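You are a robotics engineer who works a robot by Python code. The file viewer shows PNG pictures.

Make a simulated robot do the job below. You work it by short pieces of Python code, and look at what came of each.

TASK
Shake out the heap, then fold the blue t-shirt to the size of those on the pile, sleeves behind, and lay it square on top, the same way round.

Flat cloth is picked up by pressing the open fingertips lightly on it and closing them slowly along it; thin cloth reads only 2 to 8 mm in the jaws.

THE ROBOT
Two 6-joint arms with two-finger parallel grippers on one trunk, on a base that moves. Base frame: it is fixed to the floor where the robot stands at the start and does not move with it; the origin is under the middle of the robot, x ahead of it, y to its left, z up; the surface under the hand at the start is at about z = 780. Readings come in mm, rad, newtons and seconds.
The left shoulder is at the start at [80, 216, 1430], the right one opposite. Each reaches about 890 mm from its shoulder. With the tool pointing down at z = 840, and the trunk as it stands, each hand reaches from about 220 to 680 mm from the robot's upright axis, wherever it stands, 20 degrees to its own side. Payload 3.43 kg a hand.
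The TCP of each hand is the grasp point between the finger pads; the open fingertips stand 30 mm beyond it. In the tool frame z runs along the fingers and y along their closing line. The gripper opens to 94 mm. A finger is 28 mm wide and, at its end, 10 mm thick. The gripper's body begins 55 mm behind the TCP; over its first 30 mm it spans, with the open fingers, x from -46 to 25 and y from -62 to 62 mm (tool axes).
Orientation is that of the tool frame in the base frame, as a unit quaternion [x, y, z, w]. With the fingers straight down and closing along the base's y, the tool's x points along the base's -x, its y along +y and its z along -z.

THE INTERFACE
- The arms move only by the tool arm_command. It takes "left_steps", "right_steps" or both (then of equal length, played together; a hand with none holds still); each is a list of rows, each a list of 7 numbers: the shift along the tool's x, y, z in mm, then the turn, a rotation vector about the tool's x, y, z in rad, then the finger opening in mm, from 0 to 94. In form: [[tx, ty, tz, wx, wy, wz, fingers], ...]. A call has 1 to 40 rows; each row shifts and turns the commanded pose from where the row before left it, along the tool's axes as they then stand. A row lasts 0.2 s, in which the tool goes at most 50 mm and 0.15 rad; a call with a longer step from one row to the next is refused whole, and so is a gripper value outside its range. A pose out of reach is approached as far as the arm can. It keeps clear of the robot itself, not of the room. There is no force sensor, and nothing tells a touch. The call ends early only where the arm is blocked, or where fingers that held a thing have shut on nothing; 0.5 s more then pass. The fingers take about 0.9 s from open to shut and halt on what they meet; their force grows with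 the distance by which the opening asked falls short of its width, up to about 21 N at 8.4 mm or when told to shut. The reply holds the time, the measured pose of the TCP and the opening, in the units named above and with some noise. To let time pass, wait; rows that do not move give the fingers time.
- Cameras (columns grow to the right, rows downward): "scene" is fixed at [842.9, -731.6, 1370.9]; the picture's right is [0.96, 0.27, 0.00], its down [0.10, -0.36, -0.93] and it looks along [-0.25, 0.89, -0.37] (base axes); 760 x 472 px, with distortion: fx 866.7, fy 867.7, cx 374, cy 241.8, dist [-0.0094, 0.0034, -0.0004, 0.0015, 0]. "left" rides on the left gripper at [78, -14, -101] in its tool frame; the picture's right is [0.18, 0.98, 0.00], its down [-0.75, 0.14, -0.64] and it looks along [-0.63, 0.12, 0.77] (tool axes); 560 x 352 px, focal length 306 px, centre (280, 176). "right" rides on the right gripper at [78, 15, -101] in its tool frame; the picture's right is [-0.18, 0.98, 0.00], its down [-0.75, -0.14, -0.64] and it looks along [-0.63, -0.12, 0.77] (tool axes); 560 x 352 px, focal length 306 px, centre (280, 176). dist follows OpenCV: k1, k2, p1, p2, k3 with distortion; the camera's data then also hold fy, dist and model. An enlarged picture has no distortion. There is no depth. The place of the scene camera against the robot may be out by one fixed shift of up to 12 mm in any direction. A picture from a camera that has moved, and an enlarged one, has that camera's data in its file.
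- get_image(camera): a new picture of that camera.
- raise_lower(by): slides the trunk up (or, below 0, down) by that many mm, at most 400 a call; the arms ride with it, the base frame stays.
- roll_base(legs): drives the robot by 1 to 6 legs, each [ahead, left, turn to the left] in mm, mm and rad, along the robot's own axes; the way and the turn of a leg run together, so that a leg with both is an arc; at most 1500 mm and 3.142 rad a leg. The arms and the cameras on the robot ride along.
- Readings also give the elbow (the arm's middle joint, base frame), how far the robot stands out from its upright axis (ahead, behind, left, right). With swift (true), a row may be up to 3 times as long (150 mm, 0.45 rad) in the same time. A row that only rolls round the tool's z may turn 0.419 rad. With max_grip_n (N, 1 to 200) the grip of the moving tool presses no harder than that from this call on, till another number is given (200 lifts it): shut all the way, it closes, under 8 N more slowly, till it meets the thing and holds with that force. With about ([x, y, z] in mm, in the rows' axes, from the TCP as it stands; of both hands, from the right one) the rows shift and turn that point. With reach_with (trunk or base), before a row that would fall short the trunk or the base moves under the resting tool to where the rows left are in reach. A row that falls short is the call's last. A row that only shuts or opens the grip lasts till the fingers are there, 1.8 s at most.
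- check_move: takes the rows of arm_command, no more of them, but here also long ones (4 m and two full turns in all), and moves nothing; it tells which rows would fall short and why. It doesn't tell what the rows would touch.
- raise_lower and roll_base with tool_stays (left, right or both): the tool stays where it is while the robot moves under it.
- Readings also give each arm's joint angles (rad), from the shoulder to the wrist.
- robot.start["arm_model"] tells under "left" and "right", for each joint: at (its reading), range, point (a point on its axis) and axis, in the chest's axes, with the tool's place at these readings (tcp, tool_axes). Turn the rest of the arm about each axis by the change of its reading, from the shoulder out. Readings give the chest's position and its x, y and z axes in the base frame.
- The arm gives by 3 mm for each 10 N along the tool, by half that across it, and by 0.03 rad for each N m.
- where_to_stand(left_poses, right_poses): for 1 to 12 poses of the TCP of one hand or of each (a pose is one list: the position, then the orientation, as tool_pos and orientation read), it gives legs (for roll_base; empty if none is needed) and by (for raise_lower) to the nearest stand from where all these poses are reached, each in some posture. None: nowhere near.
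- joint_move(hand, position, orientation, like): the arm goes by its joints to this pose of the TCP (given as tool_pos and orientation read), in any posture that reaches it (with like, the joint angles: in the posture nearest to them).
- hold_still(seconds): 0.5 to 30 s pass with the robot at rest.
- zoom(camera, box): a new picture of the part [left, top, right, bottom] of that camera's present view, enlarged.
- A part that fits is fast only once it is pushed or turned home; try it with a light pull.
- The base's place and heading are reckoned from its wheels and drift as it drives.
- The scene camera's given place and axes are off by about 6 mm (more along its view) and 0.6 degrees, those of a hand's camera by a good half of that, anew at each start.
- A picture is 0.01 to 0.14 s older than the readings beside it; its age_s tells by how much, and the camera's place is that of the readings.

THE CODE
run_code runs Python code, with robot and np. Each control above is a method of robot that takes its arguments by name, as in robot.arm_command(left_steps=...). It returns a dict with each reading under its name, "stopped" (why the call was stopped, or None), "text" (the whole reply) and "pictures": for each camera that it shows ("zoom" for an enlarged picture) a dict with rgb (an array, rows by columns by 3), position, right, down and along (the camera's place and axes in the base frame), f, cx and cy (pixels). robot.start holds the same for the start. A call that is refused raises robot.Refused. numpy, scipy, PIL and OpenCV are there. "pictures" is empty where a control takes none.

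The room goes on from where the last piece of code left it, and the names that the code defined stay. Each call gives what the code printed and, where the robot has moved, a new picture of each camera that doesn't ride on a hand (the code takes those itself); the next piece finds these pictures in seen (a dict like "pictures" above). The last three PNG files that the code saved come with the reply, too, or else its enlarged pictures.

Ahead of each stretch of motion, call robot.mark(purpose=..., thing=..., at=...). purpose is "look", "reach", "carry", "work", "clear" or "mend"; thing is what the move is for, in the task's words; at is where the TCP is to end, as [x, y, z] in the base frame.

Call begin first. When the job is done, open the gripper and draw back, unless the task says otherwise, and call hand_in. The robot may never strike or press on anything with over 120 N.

Request:
begin()

```text
The code runs in /workdir/runs/start0.
time_s: 0.0
left_tool_pos: [504.9, 397.0, 991.5]
left_orientation: [0.002, 1.0, 0.0, -0.001]
left_grip_width: 94.0
left_joint angles: [0.403, 0.344, 0.0, 1.648, 0.0, -1.993, -0.407]
left_elbow: [224.0, 277.0, 1101.0]
right_tool_pos: [591.5, -60.1, 1013.4]
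right_orientation: [0.0, 1.0, 0.0, -0.001]
right_grip_width: 94.0
right_joint angles: [-0.295, 0.56, 0.0, 1.367, 0.0, -1.929, 0.295]
right_elbow: [294.0, -150.0, 1142.0]
trunk travel left (down, up): [-761.0, 79.0]
robot x, y, heading: [-3.3, -2.9, -0.001]
stands out: [640.0, 330.0, 460.0, 300.0]
chest position: [0.4, 0.1, 1429.4]
chest axes: [[1.0, 0.0, -0.0003], [0.0, 1.0, -0.0001], [0.0003, 0.0001, 1.0]]
at 0 s; pictures: scene
```

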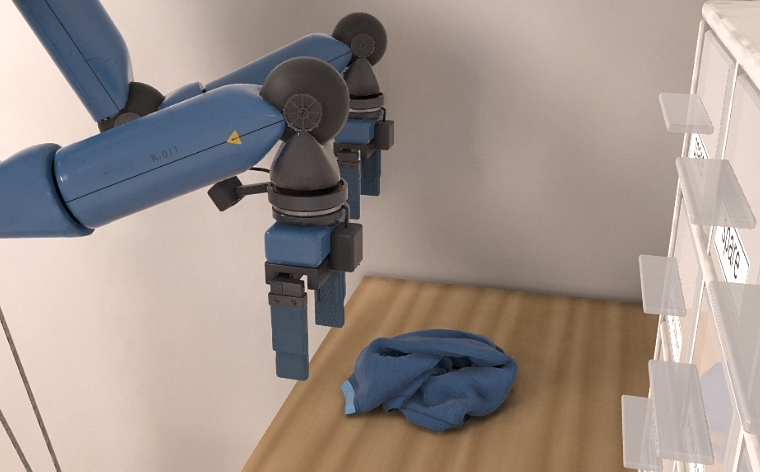

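```python
from PIL import Image
import pprint
print(robot.start.keys())
pprint.pprint({k:v for k,v in robot.start.items() if k not in('pictures',)})
P={}
for c in ['scene','left','right']:
    r=robot.get_image(camera=c)
    p=r['pictures'][c]; P[c]=p
    print(c,{k:v for k,v in p.items() if k!='rgb'})
    im=Image.fromarray(p['rgb']); im=im.resize((im.width*2,im.height*2),Image.LANCZOS); im.save(f'{c}.png')
```

```text
dict_keys(['stopped', 'text', 'time_s', 'left_tool_pos', 'left_orientation', 'left_grip_width', 'left_joint angles', 'left_elbow', 'right_tool_pos', 'right_orientation', 'right_grip_width', 'right_joint angles', 'right_elbow', 'trunk travel left (down, up)', 'robot x, y, heading', 'stands out', 'chest position', 'chest axes', 'pictures', 'arm_model'])
{'arm_model': {'left': {'at': [0.40352,
                               0.344,
                               0.0,
                               1.64777,
                               0.0,
                               -1.99352,
                               -0.40719],
                        'axis': [[-0.0003, -0.0001, 1.0],
                                 [0.3927, -0.9197, 0.0],
                                 [0.0, 0.0, 0.0],
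                                 [0.3927, -0.9197, 0.0],
                                 [-0.8392, -0.3584, -0.4089],
                                 [0.3927, -0.9197, 0.0001],
                                 [0.0013, 0.0006, 1.0]],
                        'point': [[79.6, 215.5, 102.1],
                                  [79.6, 215.5, 0.2],
                                  [113.4, 229.9, -102.1],
                                  [224.2, 277.2, -328.4],
                                  [323.4, 319.6, -320.7],
                                  [504.6, 397.0, -232.4],
                                  [504.5, 397.0, -302.4]],
                        'range': [[-1.8675, 1.8675],
                                  [-1.15192, 2.16421],
                                  [0.0, 0.0],
                                  [0.03491, 2.56563],
                                  [-2.86234, 2.86234],
                                  [-2.00713, 2.00713],
                                  [-3.00197, 3.00197]],
                        'slides': [False,
                                   False,
                                   False,
                                   False,
                                   False,
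                                   False,
                                   False],
                        'tcp': [504.3, 396.9, -437.4],
                        'tool_axes': [[-1.0, 0.0037, 0.0013],
                                      [0.0037, 1.0, -0.0006],
                                      [-0.0013, -0.0006, -1.0]]},
               'right': {'at': [-0.29514,
                                0.56077,
                                0.0,
                                1.36729,
                                0.00035,
                                -1.92911,
                                0.29531],
                         'axis': [[0.0003, 0.0001, -1.0],
                                  [0.2909, -0.9568, 0.0],
                                  [0.0, 0.0, 0.0],
                                  [0.2909, -0.9568, 0.0],
                                  [0.8962, 0.2725, 0.35],
                                  [0.291, -0.9567, -0.0003],
                                  [-0.0009, 0.0001, -1.0]],
                         'point': [[79.6, -215.7, 102.1],
                                   [79.6, -215.7, 0.2],
                                   [135.0, -198.9, -91.8],
                                   [294.1, -150.5, -287.0],
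                                   [397.6, -119.1, -286.1],
                                   [591.1, -60.2, -210.5],
                                   [591.1, -60.2, -280.5]],
                         'range': [[-1.8675, 1.8675],
                                   [-1.15192, 2.16421],
                                   [0.0, 0.0],
                                   [0.03491, 2.56563],
                                   [-2.86234, 2.86234],
                                   [-2.00713, 2.00713],
                                   [-3.00197, 3.00197]],
                         'slides': [False,
                                    False,
                                    False,
                                    False,
                                    False,
                                    False,
                                    False],
                         'tcp': [590.9, -60.2, -415.5],
                         'tool_axes': [[-1.0, 0.0, 0.0009],
                                       [0.0, 1.0, 0.0001],
                                       [-0.0009, 0.0001, -1.0]]}},
 'chest axes': [[1.0, 0.0, -0.0003],
                [0.0, 1.0, -0.0001],
                [0.0003, 0.0001, 1.0]],
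 'chest position': [0.4, 0.1, 1429.4],
 'left_elbow': [224.0, 277.0, 1101.0],
 'left_grip_width': 94.0,
 'left_joint angles': [0.403, 0.344, 0.0, 1.648, 0.0, -1.993, -0.407],
 'left_orientation': [0.002, 1.0, 0.0, -0.001],
 'left_tool_pos': [504.9, 397.0, 991.5],
 'right_elbow': [294.0, -150.0, 1142.0],
 'right_grip_width': 94.0,
 'right_joint angles': [-0.295, 0.56, 0.0, 1.367, 0.0, -1.929, 0.295],
 'right_orientation': [0.0, 1.0, 0.0, -0.001],
 'right_tool_pos': [591.5, -60.1, 1013.4],
 'robot x, y, heading': [-3.3, -2.9, -0.001],
 'stands out': [640.0, 330.0, 460.0, 300.0],
 'stopped': None,
 'text': 'time_s: 0.0\n'
         'left_tool_pos: [504.9, 397.0, 991.5]\n'
         'left_orientation: [0.002, 1.0, 0.0, -0.001]\n'
         'left_grip_width: 94.0\n'
         'left_joint angles: [0.403, 0.344, 0.0, 1.648, 0.0, -1.993, -0.407]\n'
         'left_elbow: [224.0, 277.0, 1101.0]\n'
         'right_tool_pos: [591.5, -60.1, 1013.4]\n'
         'right_orientation: [0.0, 1.0, 0.0, -0.001]\n'
         'right_grip_width: 94.0\n'
         'right_joint angles: [-0.295, 0.56, 0.0, 1.367, 0.0, -1.929, 0.295]\n'
         'right_elbow: [294.0, -150.0, 1142.0]\n'
         'trunk travel left (down, up): [-761.0, 79.0]\n'
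         'robot x, y, heading: [-3.3, -2.9, -0.001]\n'
         'stands out: [640.0, 330.0, 460.0, 300.0]\n'
         'chest position: [0.4, 0.1, 1429.4]\n'
         'chest axes: [[1.0, 0.0, -0.0003], [0.0, 1.0, -0.0001], [0.0003, '
         '0.0001, 1.0]]',
 'time_s': 0.0,
 'trunk travel left (down, up)': [-761.0, 79.0]}
scene {'position': array([ 842.9, -731.6, 1370.9]), 'right': array([0.962 , 0.2729, 0.    ]), 'down': array([ 0.1016, -0.358 , -0.9282]), 'along': array([-0.2533,  0.8929, -0.3722]), 'f': 866.7, 'cx': 374.0, 'cy': 241.8, 'fy': 867.7, 'dist': array([-0.0094,  0.0034, -0.0004,  0.0015,  0.    ]), 'model': 'radial', 'age_s': 0.019}
left {'position': array([ 426.5,  384.2, 1094. ]), 'right': array([-0.1799,  0.9837, -0.001 ]), 'down': array([0.7553, 0.1388, 0.6405]), 'along': array([ 0.6302,  0.1144, -0.768 ]), 'f': 306.0, 'cx': 280.0, 'cy': 176.0, 'age_s': 0.03}
right {'position': array([ 512.6,  -45.4, 1114.1]), 'right': array([ 1.847e-01,  9.828e-01, -8.000e-04]), 'down': array([ 0.7545, -0.1413,  0.641 ]), 'along': array([ 0.6299, -0.1191, -0.7676]), 'f': 306.0, 'cx': 280.0, 'cy': 176.0, 'age_s': 0.045}
at 0 s; pictures: scene.png, left.png, right.png
```

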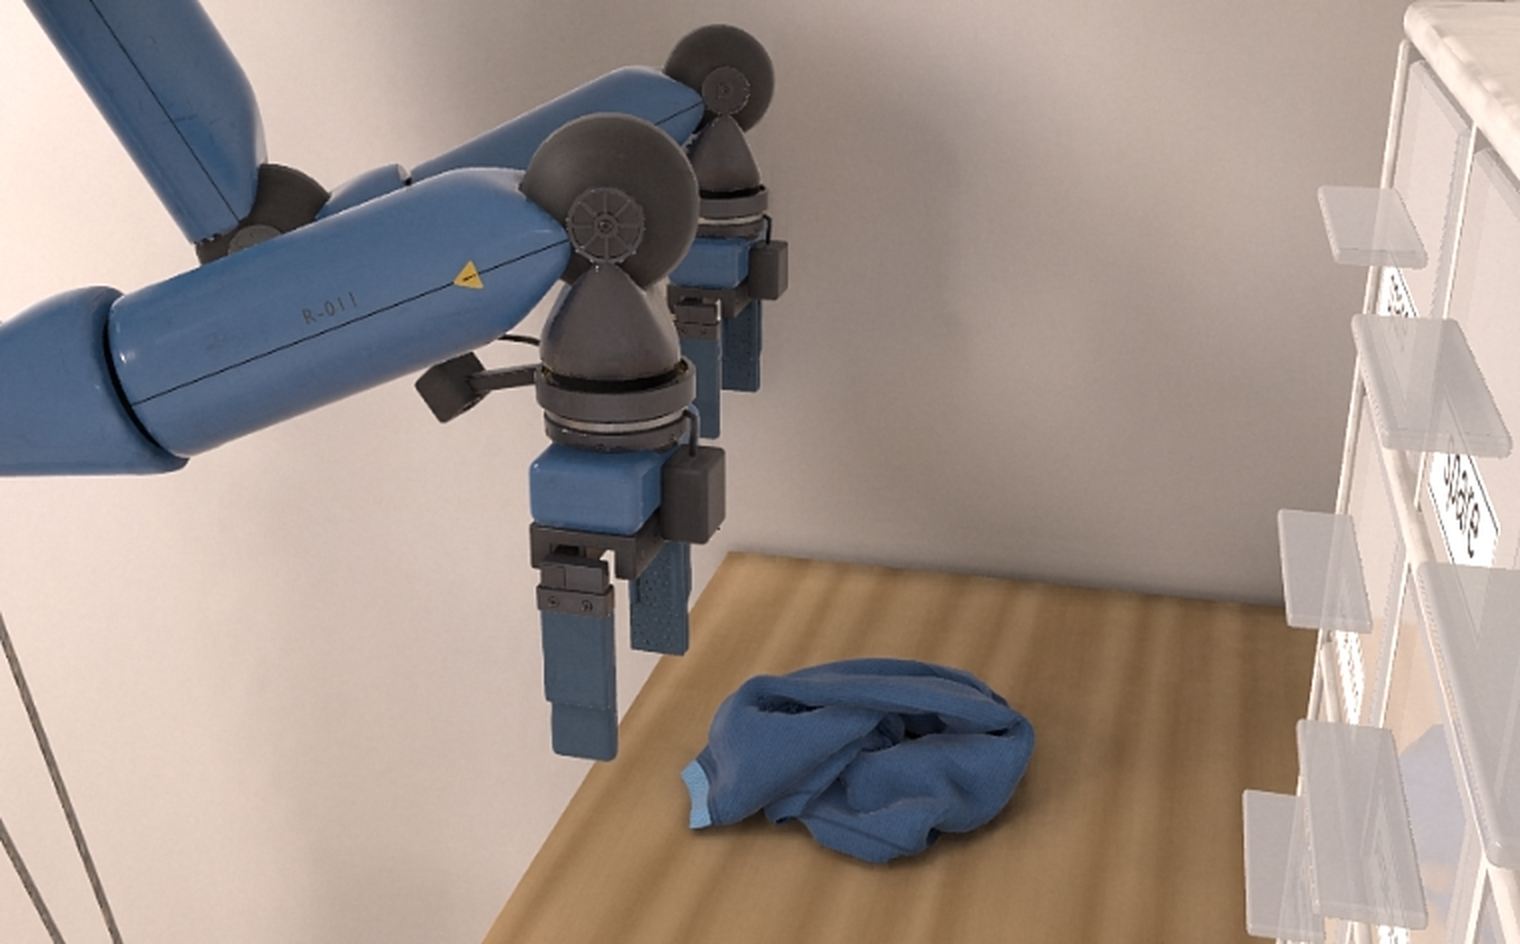

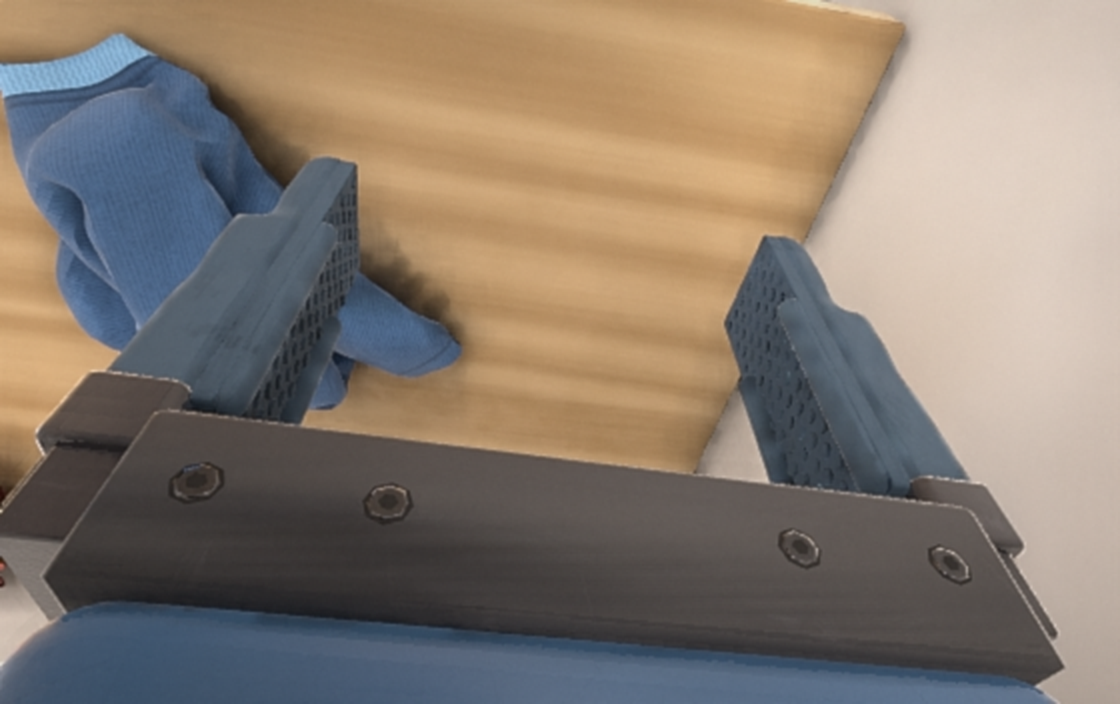

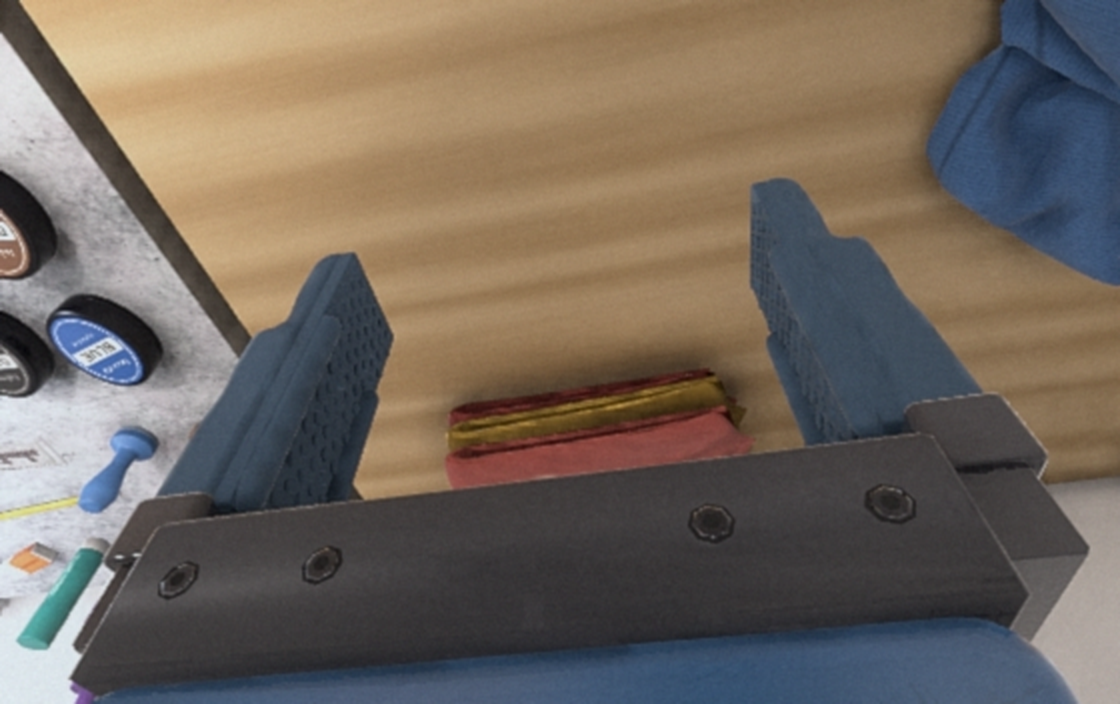

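```python
import cv2
from scipy.spatial.transform import Rotation as Rot
def ray(p,u,v):
    x=(u-p['cx'])/p['f']; y=(v-p['cy'])/p.get('fy',p['f'])
    if 'dist' in p and p['dist'] is not None and np.any(p['dist']):
        K=np.array([[p['f'],0,p['cx']],[0,p.get('fy',p['f']),p['cy']],[0,0,1]])
        x,y=cv2.undistortPoints(np.array([[[u,v]]],float),K,np.array(p['dist']))[0,0]
    d=x*np.array(p['right'])+y*np.array(p['down'])+np.array(p['along'])
    return np.array(p['position'],float),d/np.linalg.norm(d)
def onz(p,u,v,z=780):
    o,d=ray(p,u,v); return o+d*(z-o[2])/d[2]
def proj(p,X):
    X=np.asarray(X,float); D=X-np.array(p['position'])
    zc=D@np.array(p['along']); x=D@np.array(p['right'])/zc; y=D@np.array(p['down'])/zc
    if 'dist' in p and p['dist'] is not None:
        k1,k2,p1,p2,k3=p['dist']; r2=x*x+y*y; k=1+k1*r2+k2*r2**2+k3*r2**3
        x,y=x*k+2*p1*x*y+p2*(r2+2*x*x), y*k+p1*(r2+2*y*y)+2*p2*x*y
    u=p['f']*x+p['cx']; v=p.get('fy',p['f'])*y+p['cy']
    u=np.where(zc>0,u,-1e4); v=np.where(zc>0,v,-1e4)
    return np.stack([u,v],-1)
def tri(*obs):
    A=np.zeros((3,3));b=np.zeros(3);rs=[]
    for p,u,v in obs:
        o,d=ray(p,u,v);M=np.eye(3)-np.outer(d,d);A+=M;b+=M@o;rs.append((o,M))
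    X=np.linalg.solve(A,b); return X,[float(np.linalg.norm(M@(X-o))) for o,M in rs]
def top(p,z=780,xr=(250,1150),yr=(-500,900),s=1.0,grid=100):
    xs=np.arange(xr[1],xr[0],-1/s); ys=np.arange(yr[1],yr[0],-1/s)
    X,Y=np.meshgrid(xs,ys,indexing='ij')
    uv=proj(p,np.stack([X,Y,np.full_like(X,z)],-1)).astype(np.float32)
    im=cv2.remap(np.ascontiguousarray(p['rgb']),uv[...,0],uv[...,1],cv2.INTER_CUBIC)
    if grid:
        ov=im.copy()
        for x in range(int(np.ceil(xr[0]/grid)*grid),xr[1]+1,grid):
            r=int((xr[1]-x)*s); cv2.line(ov,(0,r),(im.shape[1],r),(255,255,255),1)
        for y in range(int(np.ceil(yr[0]/grid)*grid),yr[1]+1,grid):
            c=int((yr[1]-y)*s); cv2.line(ov,(c,0),(c,im.shape[0]),(255,255,255),1)
        im=cv2.addWeighted(ov,0.35,im,0.65,0)
        for x in range(int(np.ceil(xr[0]/grid)*grid),xr[1]+1,grid):
            r=int((xr[1]-x)*s); cv2.putText(im,str(x),(2,r-2),0,0.45,(0,255,0),1,cv2.LINE_AA)
        for y in range(int(np.ceil(yr[0]/grid)*grid),yr[1]+1,grid):
            c=int((yr[1]-y)*s); cv2.putText(im,str(y),(c+2,12),0,0.45,(255,255,0),1,cv2.LINE_AA)
    return im
def save(n,im,k=1):
    im=Image.fromarray(im)
    if k!=1: im=im.resize((int(im.width*k),int(im.height*k)),Image.LANCZOS)
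    im.save(n+'.png')
for c in P: save('t_'+c,top(P[c],xr=(200,1300),yr=(-600,900)))
```

```text
at 0 s; pictures: t_scene.png, t_left.png, t_right.png
```

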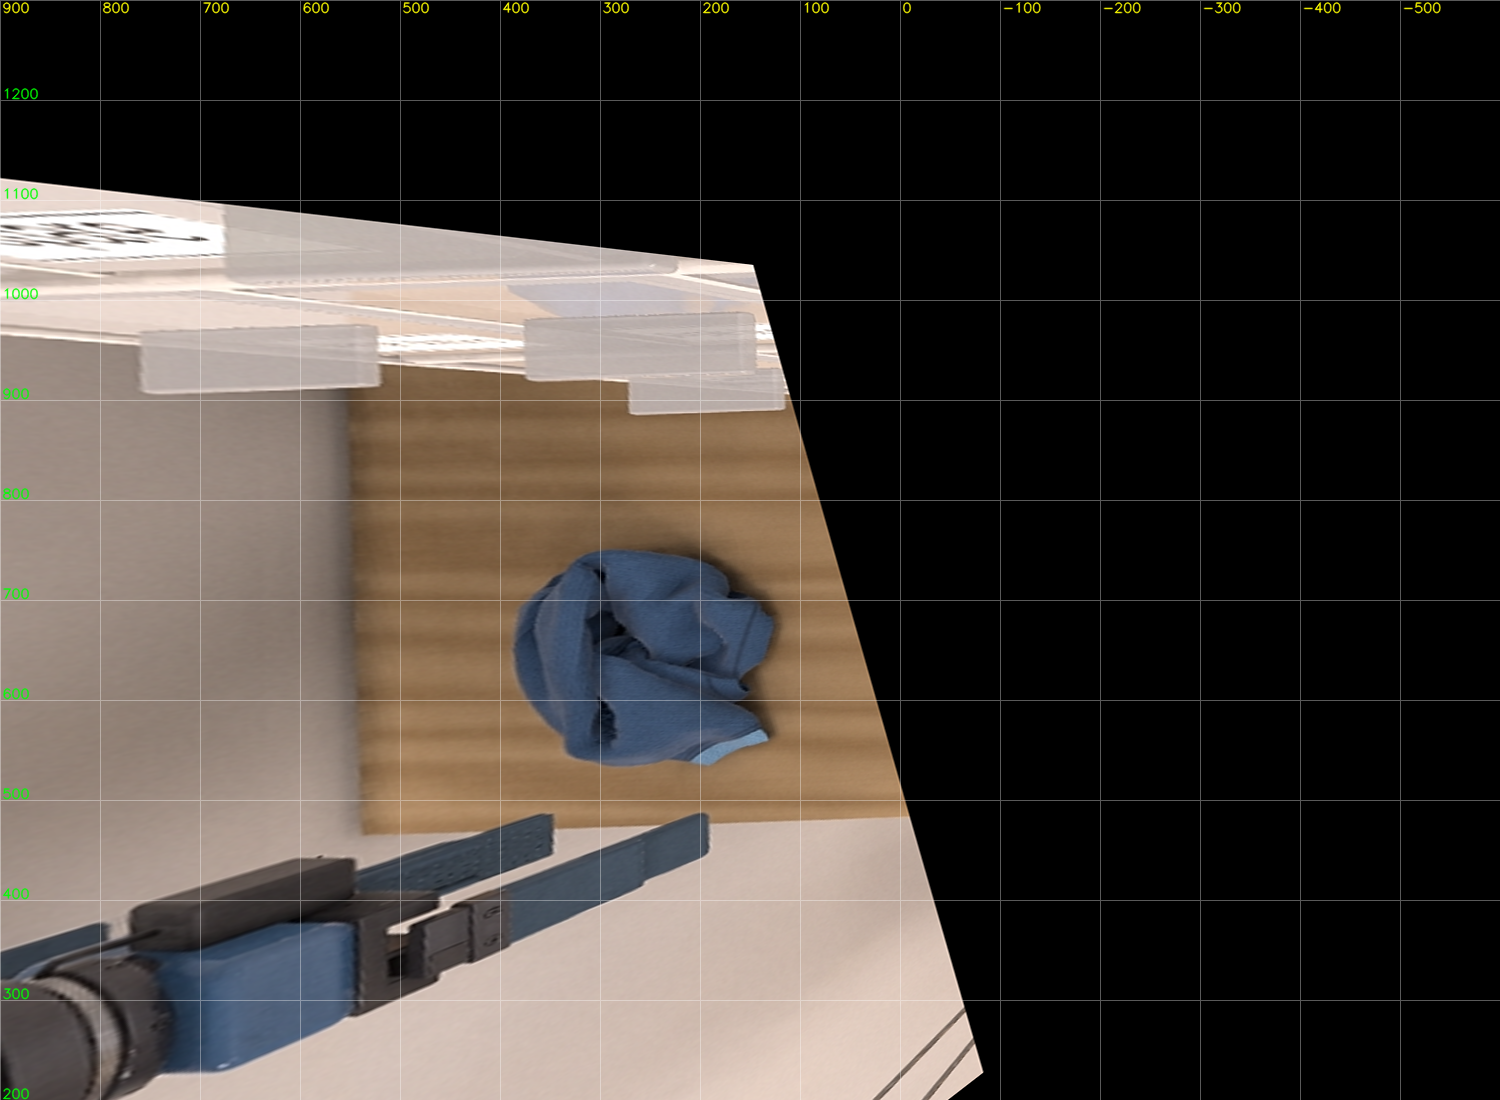

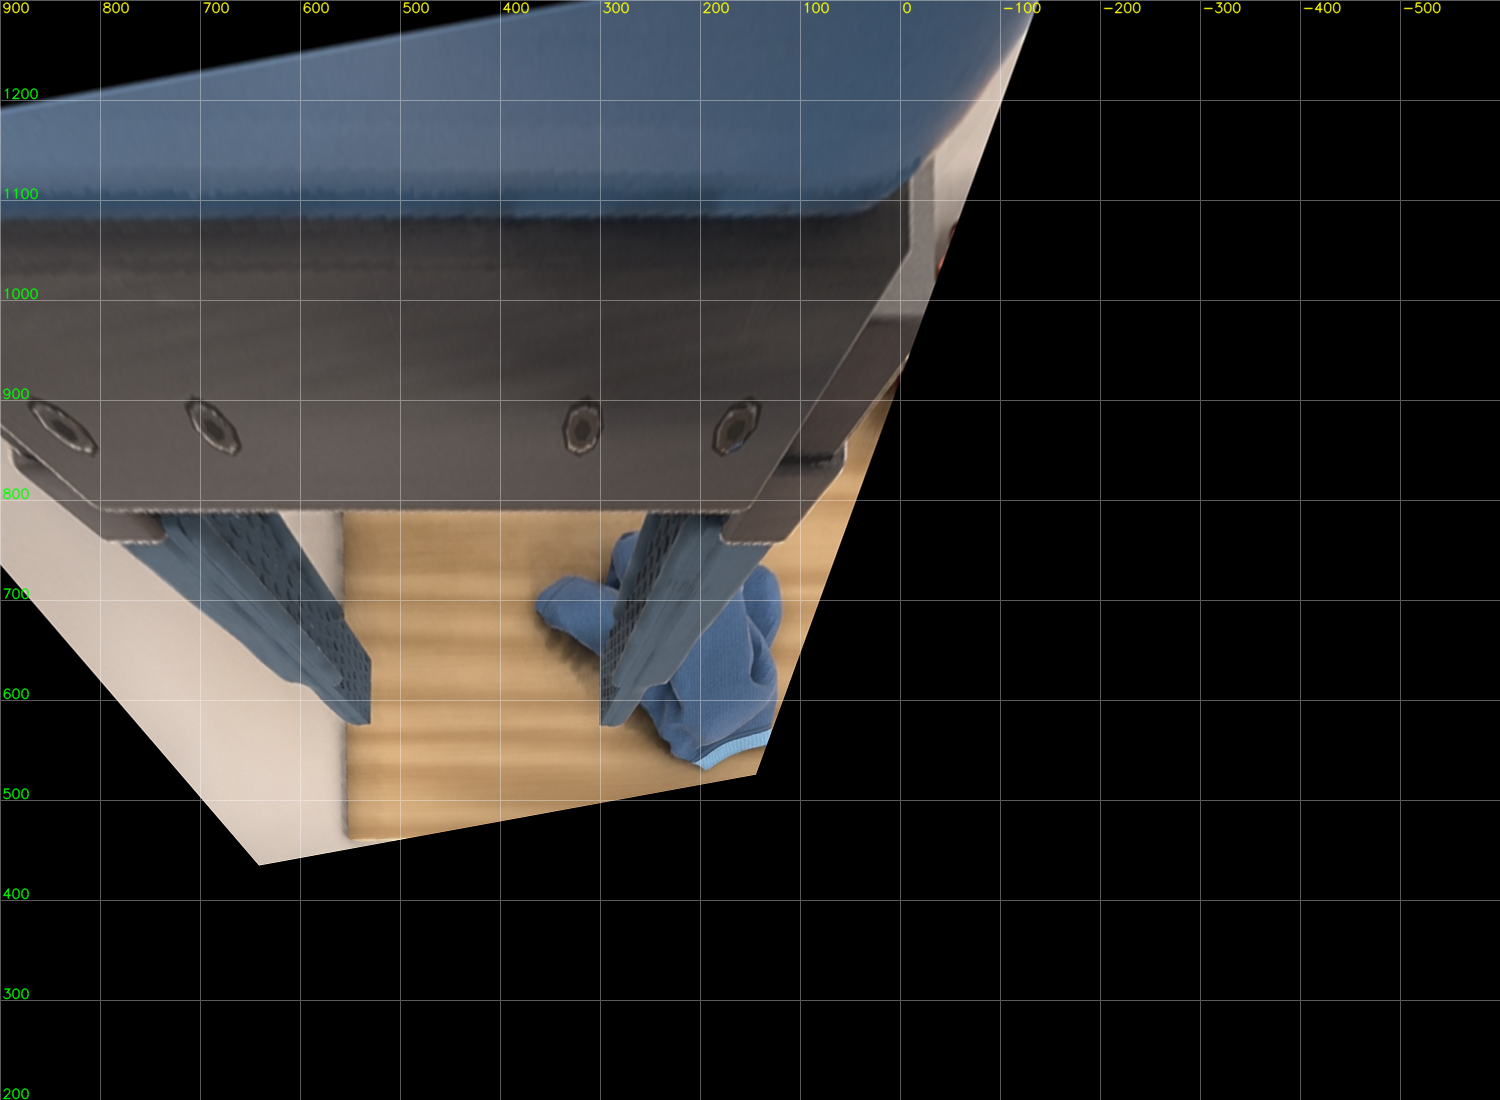

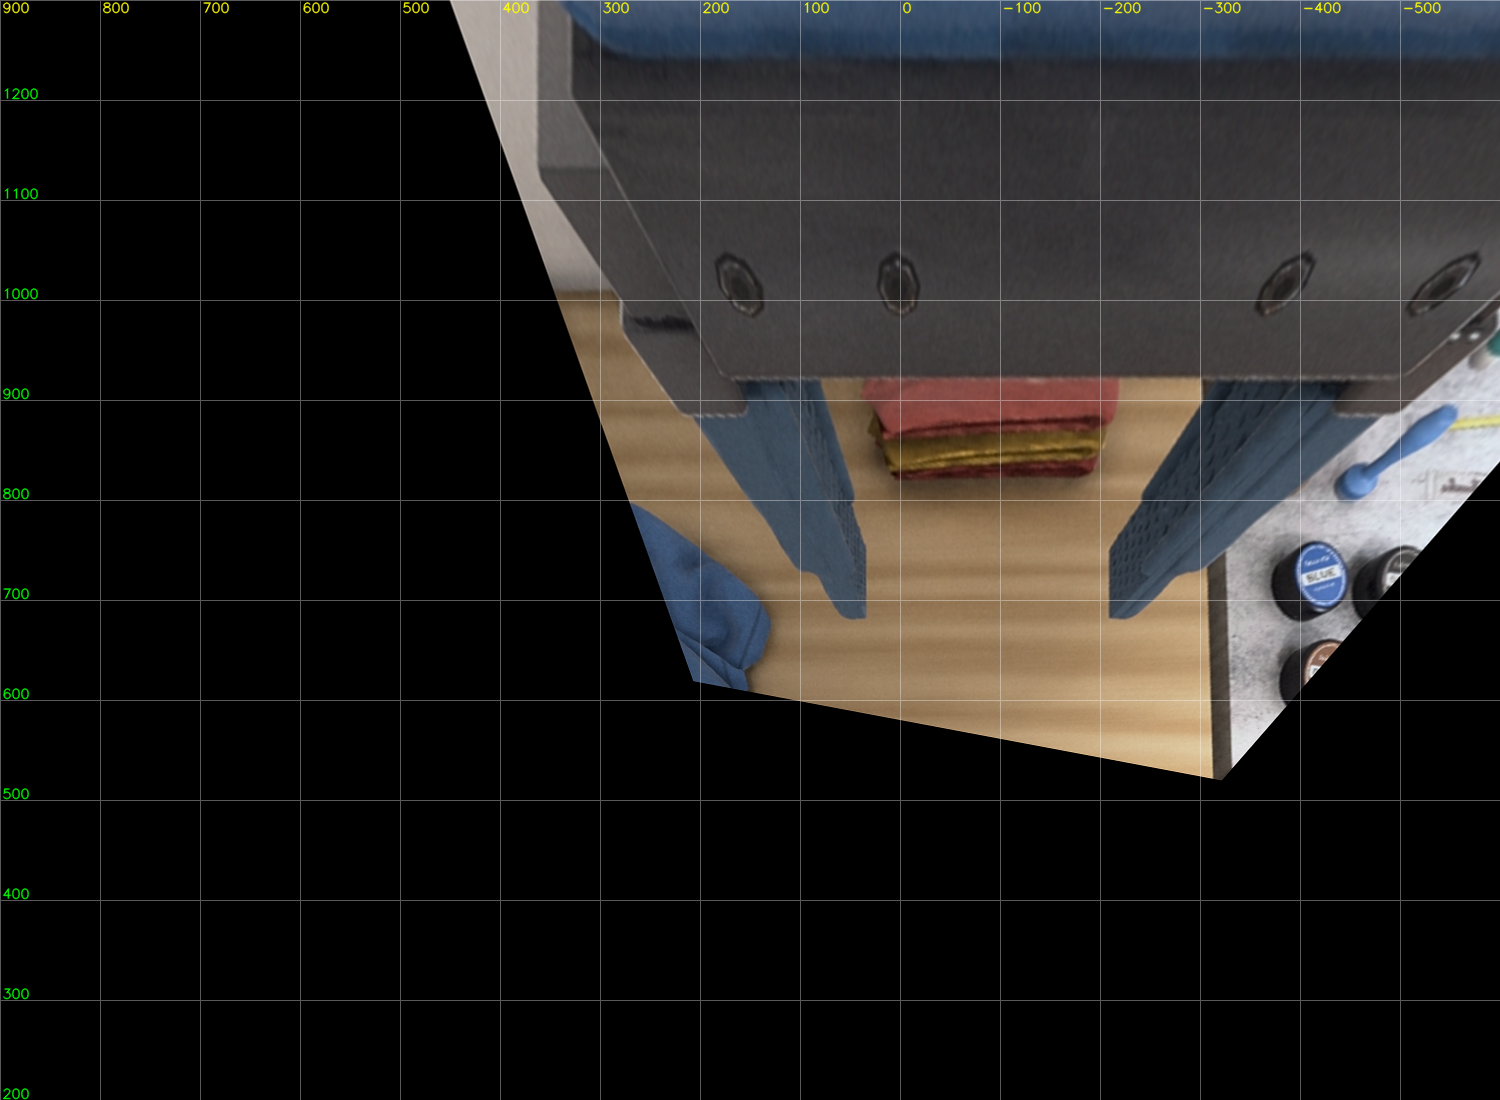

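```python
Z={}
Z['s']=robot.zoom(camera='scene',box=[325,305,535,445])['pictures']['zoom']
Z['l']=robot.zoom(camera='left',box=[0,0,280,220])['pictures']['zoom']
Z['r']=robot.zoom(camera='right',box=[200,150,400,270])['pictures']['zoom']
for k in Z:
    print(Z[k]['rgb'].shape,Z[k]['f']); 
    g=(255*(Z[k]['rgb']/255.)**0.7).astype(np.uint8)
    save('z'+k,g,1400/g.shape[1])
```

```text
(473, 760, 3) 2924.8
(352, 560, 3) 489.6
(352, 560, 3) 856.9
at 0 s; pictures: zs.png, zl.png, zr.png
```

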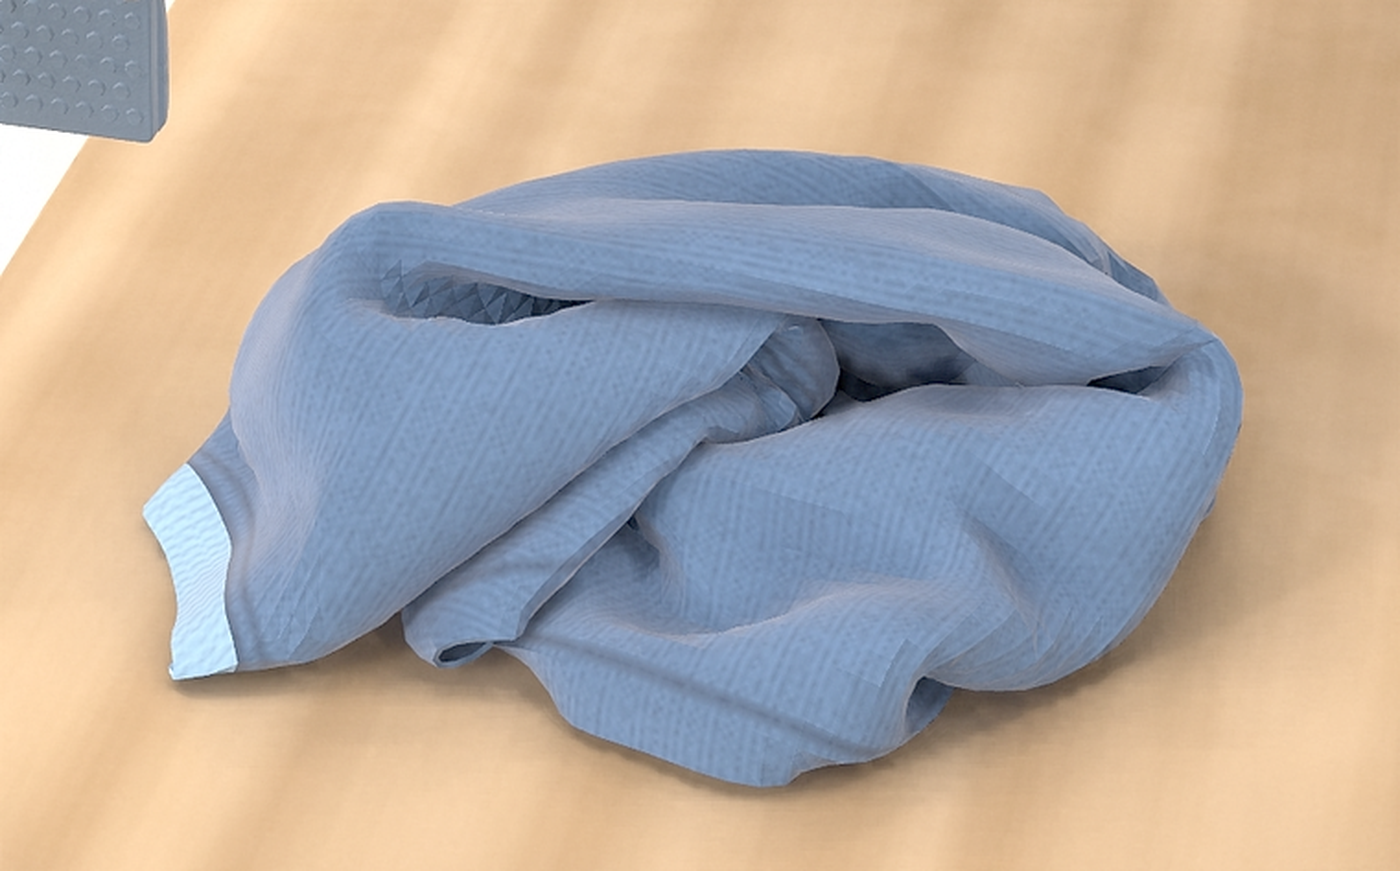

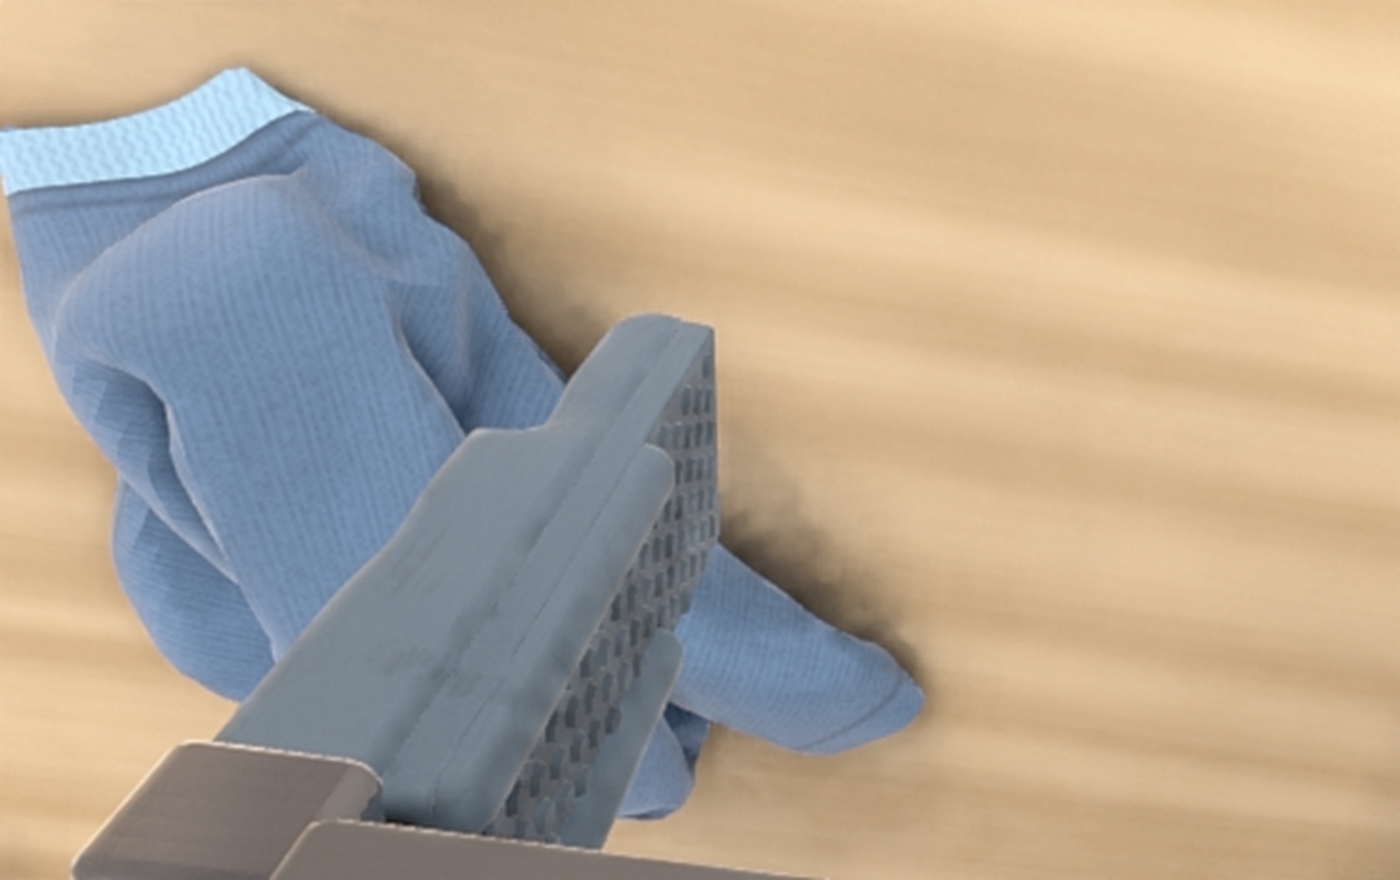

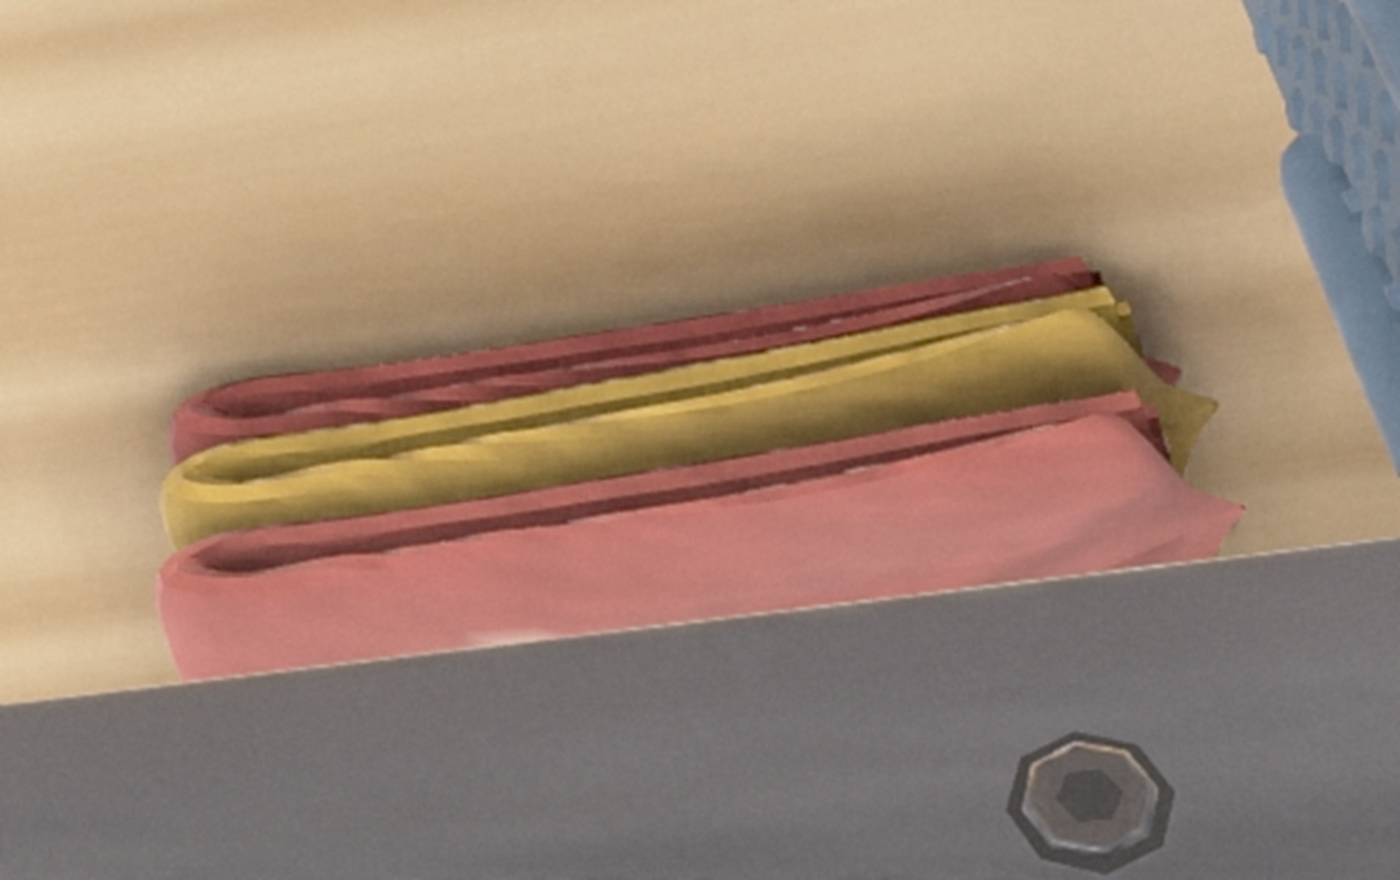

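```python
from scipy.spatial.transform import Slerp
from scipy.optimize import least_squares
R0=Rot.from_matrix(np.array([[-1,0,0],[0,1,0],[0,0,-1.]]))
def ori(yaw=0,tilt=0,side=0,roll=0):
    # deg. roll about tool axis (as yaw when pointing down), side: fingers toward +y, tilt: fingers toward +x, then yaw about base z
    return Rot.from_euler('z',yaw,degrees=True)*Rot.from_euler('y',-tilt,degrees=True)*Rot.from_euler('x',side,degrees=True)*Rot.from_euler('z',roll,degrees=True)*R0
def frame(z,y):
    z=np.array(z,float);z/=np.linalg.norm(z);y=np.array(y,float);y-=z*(y@z);y/=np.linalg.norm(y)
    return Rot.from_matrix(np.stack([np.cross(y,z),y,z],1))
S=robot.start
CMD={h:[np.array(S[h+'_tool_pos'],float),Rot.from_quat(S[h+'_orientation']),94.] for h in('left','right')}
LAST=S
AM=S['arm_model']
def fk(h,q):
    m=AM[h];Rr=np.eye(3);t=np.zeros(3);pts=[]
    for i in range(7):
        pts.append(Rr@np.array(m['point'][i])+t)
        a=np.array(m['axis'][i])
        if np.linalg.norm(a)<.5: continue
        Ri=Rot.from_rotvec(a/np.linalg.norm(a)*(q[i]-m['at'][i])).as_matrix();p=np.array(m['point'][i])
        t=t+Rr@(p-Ri@p);Rr=Rr@Ri
    return Rr@np.array(m['tcp'])+t,Rr@np.array(m['tool_axes']).T,pts
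def chest(r=None):
    r=r or LAST; return np.array(r['chest position'],float),np.array(r['chest axes']).T
def ik(h,p,R,q0=None,ch=None):
    c,A=ch if ch is not None else chest()
    pl=A.T@(np.array(p)-c);Rl=A.T@R.as_matrix();idx=[0,1,3,4,5,6]
    q0=np.array(LAST[h+'_joint angles'] if q0 is None else q0,float);rg=np.array(AM[h]['range'])[idx]
    def f(x):
        q=np.zeros(7);q[idx]=x;a,b,_=fk(h,q)
        return np.r_[a-pl,300*Rot.from_matrix(b@Rl.T).as_rotvec()]
    s=least_squares(f,np.clip(q0[idx],rg[:,0]+1e-3,rg[:,1]-1e-3),bounds=(rg[:,0],rg[:,1]))
    q=np.zeros(7);q[idx]=s.x
    return q,float(np.linalg.norm(s.fun)),[A@x+c for x in fk(h,q)[2]]
def mkch(x,y,z,yaw=0): return np.array([x,y,z],float),Rot.from_euler('z',yaw,degrees=True).as_matrix()
def rows_from(h,poses,start=None):
    p,R,g=start or CMD[h];out=[]
    for p2,R2,g2 in poses:
        out.append([*map(float,R.inv().apply(np.array(p2)-p)),*map(float,(R.inv()*R2).as_rotvec()),float(g2)]);p,R=np.array(p2,float),R2
    return out
def seg(a,b,n,ease=True):
    sl=Slerp([0,1],Rot.concatenate([a[1],b[1]]));o=[]
    for i in range(1,n+1):
        t=i/n
        if ease and n>3: t=0.5*t+0.5*(0.5-0.5*np.cos(np.pi*t))
        o.append([np.array(a[0])*(1-t)+np.array(b[0],float)*t,sl(t),a[2]*(1-t)+b[2]*t])
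    return o
def nrows(a,b,v=35,w=0.11):
    return max(1,int(np.ceil(max(np.linalg.norm(np.array(b[0])-a[0])/v,(a[1].inv()*b[1]).magnitude()/w))))
def plan(L=None,Rr=None,v=35,w=0.11,ns=None):
    # waypoint lists [(pos,rot,grip),...] of equal length
    W={'left':L,'right':Rr};W={h:x for h,x in W.items() if x};cur={h:CMD[h] for h in W};out={h:[] for h in W}
    for i in range(len(next(iter(W.values())))):
        tg={h:[np.array(W[h][i][0],float) if W[h][i][0] is not None else cur[h][0],W[h][i][1] if W[h][i][1] is not None else cur[h][1],W[h][i][2] if W[h][i][2] is not None else cur[h][2]] for h in W}
        n=ns[i] if ns and ns[i] else max(nrows(cur[h],tg[h],v,w) for h in W)
        for h in W: out[h]+=seg(cur[h],tg[h],n);cur[h]=tg[h]
    return out
def check(pl):
    n=len(next(iter(pl.values())))
    st=max(1,int(np.ceil(n/40)))
    r=robot.check_move(**{h+'_steps':rows_from(h,pl[h][::-1][::st][::-1]) for h in pl});print(n,'rows;',r['text'])
def show(r):
    print('t',r['time_s'],'stopped:',r['stopped'])
    for h in('left','right'):
        e=np.array(r[h+'_tool_pos'])-CMD[h][0];a=(CMD[h][1].inv()*Rot.from_quat(r[h+'_orientation'])).magnitude()
        print(h,r[h+'_tool_pos'],'err',e.round(1),round(a,3),'grip',r[h+'_grip_width'],'q',r[h+'_joint angles'])
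    print('base',r['robot x, y, heading'],'chest',r['chest position'])
def sync(r=None,hands=('left','right')):
    r=r or LAST
    for h in hands: CMD[h]=[np.array(r[h+'_tool_pos'],float),Rot.from_quat(r[h+'_orientation']),CMD[h][2]]
def run(pl,quiet=False,**kw):
    global LAST
    n=len(next(iter(pl.values())))
    for i in range(0,n,40):
        part={h:pl[h][i:i+40] for h in pl}
        r=robot.arm_command(**{h+'_steps':rows_from(h,part[h]) for h in part},**kw);LAST=r
        for h in part: CMD[h]=list(part[h][-1])
        if r['stopped']:
            print('STOPPED',r['text']);show(r);sync(r,list(part));return r
    if not quiet: show(r)
    return r
def pic(c): return robot.get_image(camera=c)['pictures'][c]
def zoom(c,box): return robot.zoom(camera=c,box=box)['pictures']['zoom']
def gam(im,g=0.75): return (255*(im/255.)**g).astype(np.uint8)
pl=plan([([510,215,1000],ori(),94)],[([740,-95,1060],ori(tilt=15),94)])
check(pl)
for h in pl: print(ik(h,*pl[h][-1][:2])[:2])
```

```text
6 rows; left hand would fall short: row 3, 4, 6 (row 3: joint 5 at its end (1 is at the shoulder); short by 38.0 mm and 0.0 rad; the last pose is in reach with the trunk moved by 50.0 mm; with reach_with the robot looks for a place from which the rows are in reach)
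(array([-1.59057324e-03,  2.54709494e-01,  0.00000000e+00,  1.77783723e+00,
       -2.00045029e-05, -2.00713000e+00,  1.61352204e-03]), 11.829387938601716)
(array([-0.19618651,  0.87009373,  0.        ,  0.92271111, -0.05053209,
       -1.53575578,  0.19148973]), 1.3328799946033063e-12)
at 0 s; pictures: scene
```

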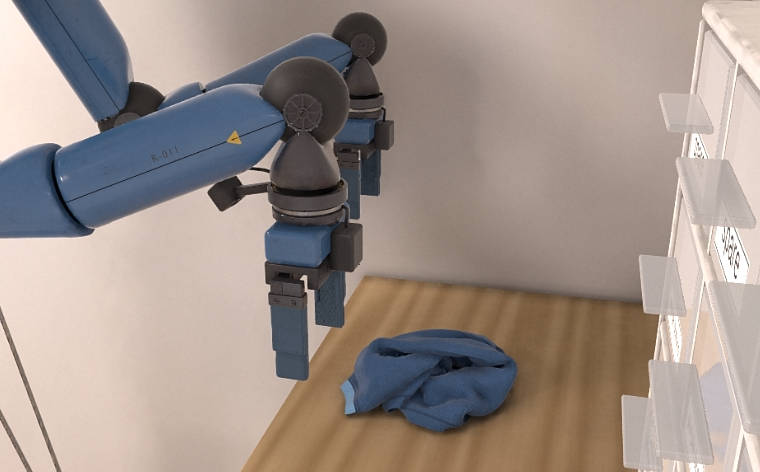

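```python
pl=plan([([515,200,975],ori(tilt=2),94)],[([745,-95,1055],ori(tilt=15),94)],v=30)
check(pl)
robot.mark(purpose='look',thing='pile of t-shirts and the heap',at=[745,-95,1055])
r=run(pl)
P1={c:pic(c) for c in('left','right','scene')}
save('a',gam(P1['left']['rgb'])[::-1,::-1].copy(),2.4);save('b',gam(P1['right']['rgb'])[::-1,::-1].copy(),2.4)
```

```text
7 rows; every row is in reach
t 2.0 stopped: None
left [514.8, 199.9, 975.4] err [-0.2 -0.1  0.4] 0.005 grip 94.0 q [-0.037, 0.243, 0.0, 1.744, -0.002, -1.955, 0.033]
right [745.2, -95.5, 1055.2] err [ 0.2 -0.5  0.2] 0.004 grip 94.0 q [-0.194, 0.89, 0.0, 0.871, -0.047, -1.506, 0.19]
base [-3.3, -2.9, -0.001] chest [0.6, 0.0, 1429.4]
at 2 s; pictures: scene, a.png, b.png
```

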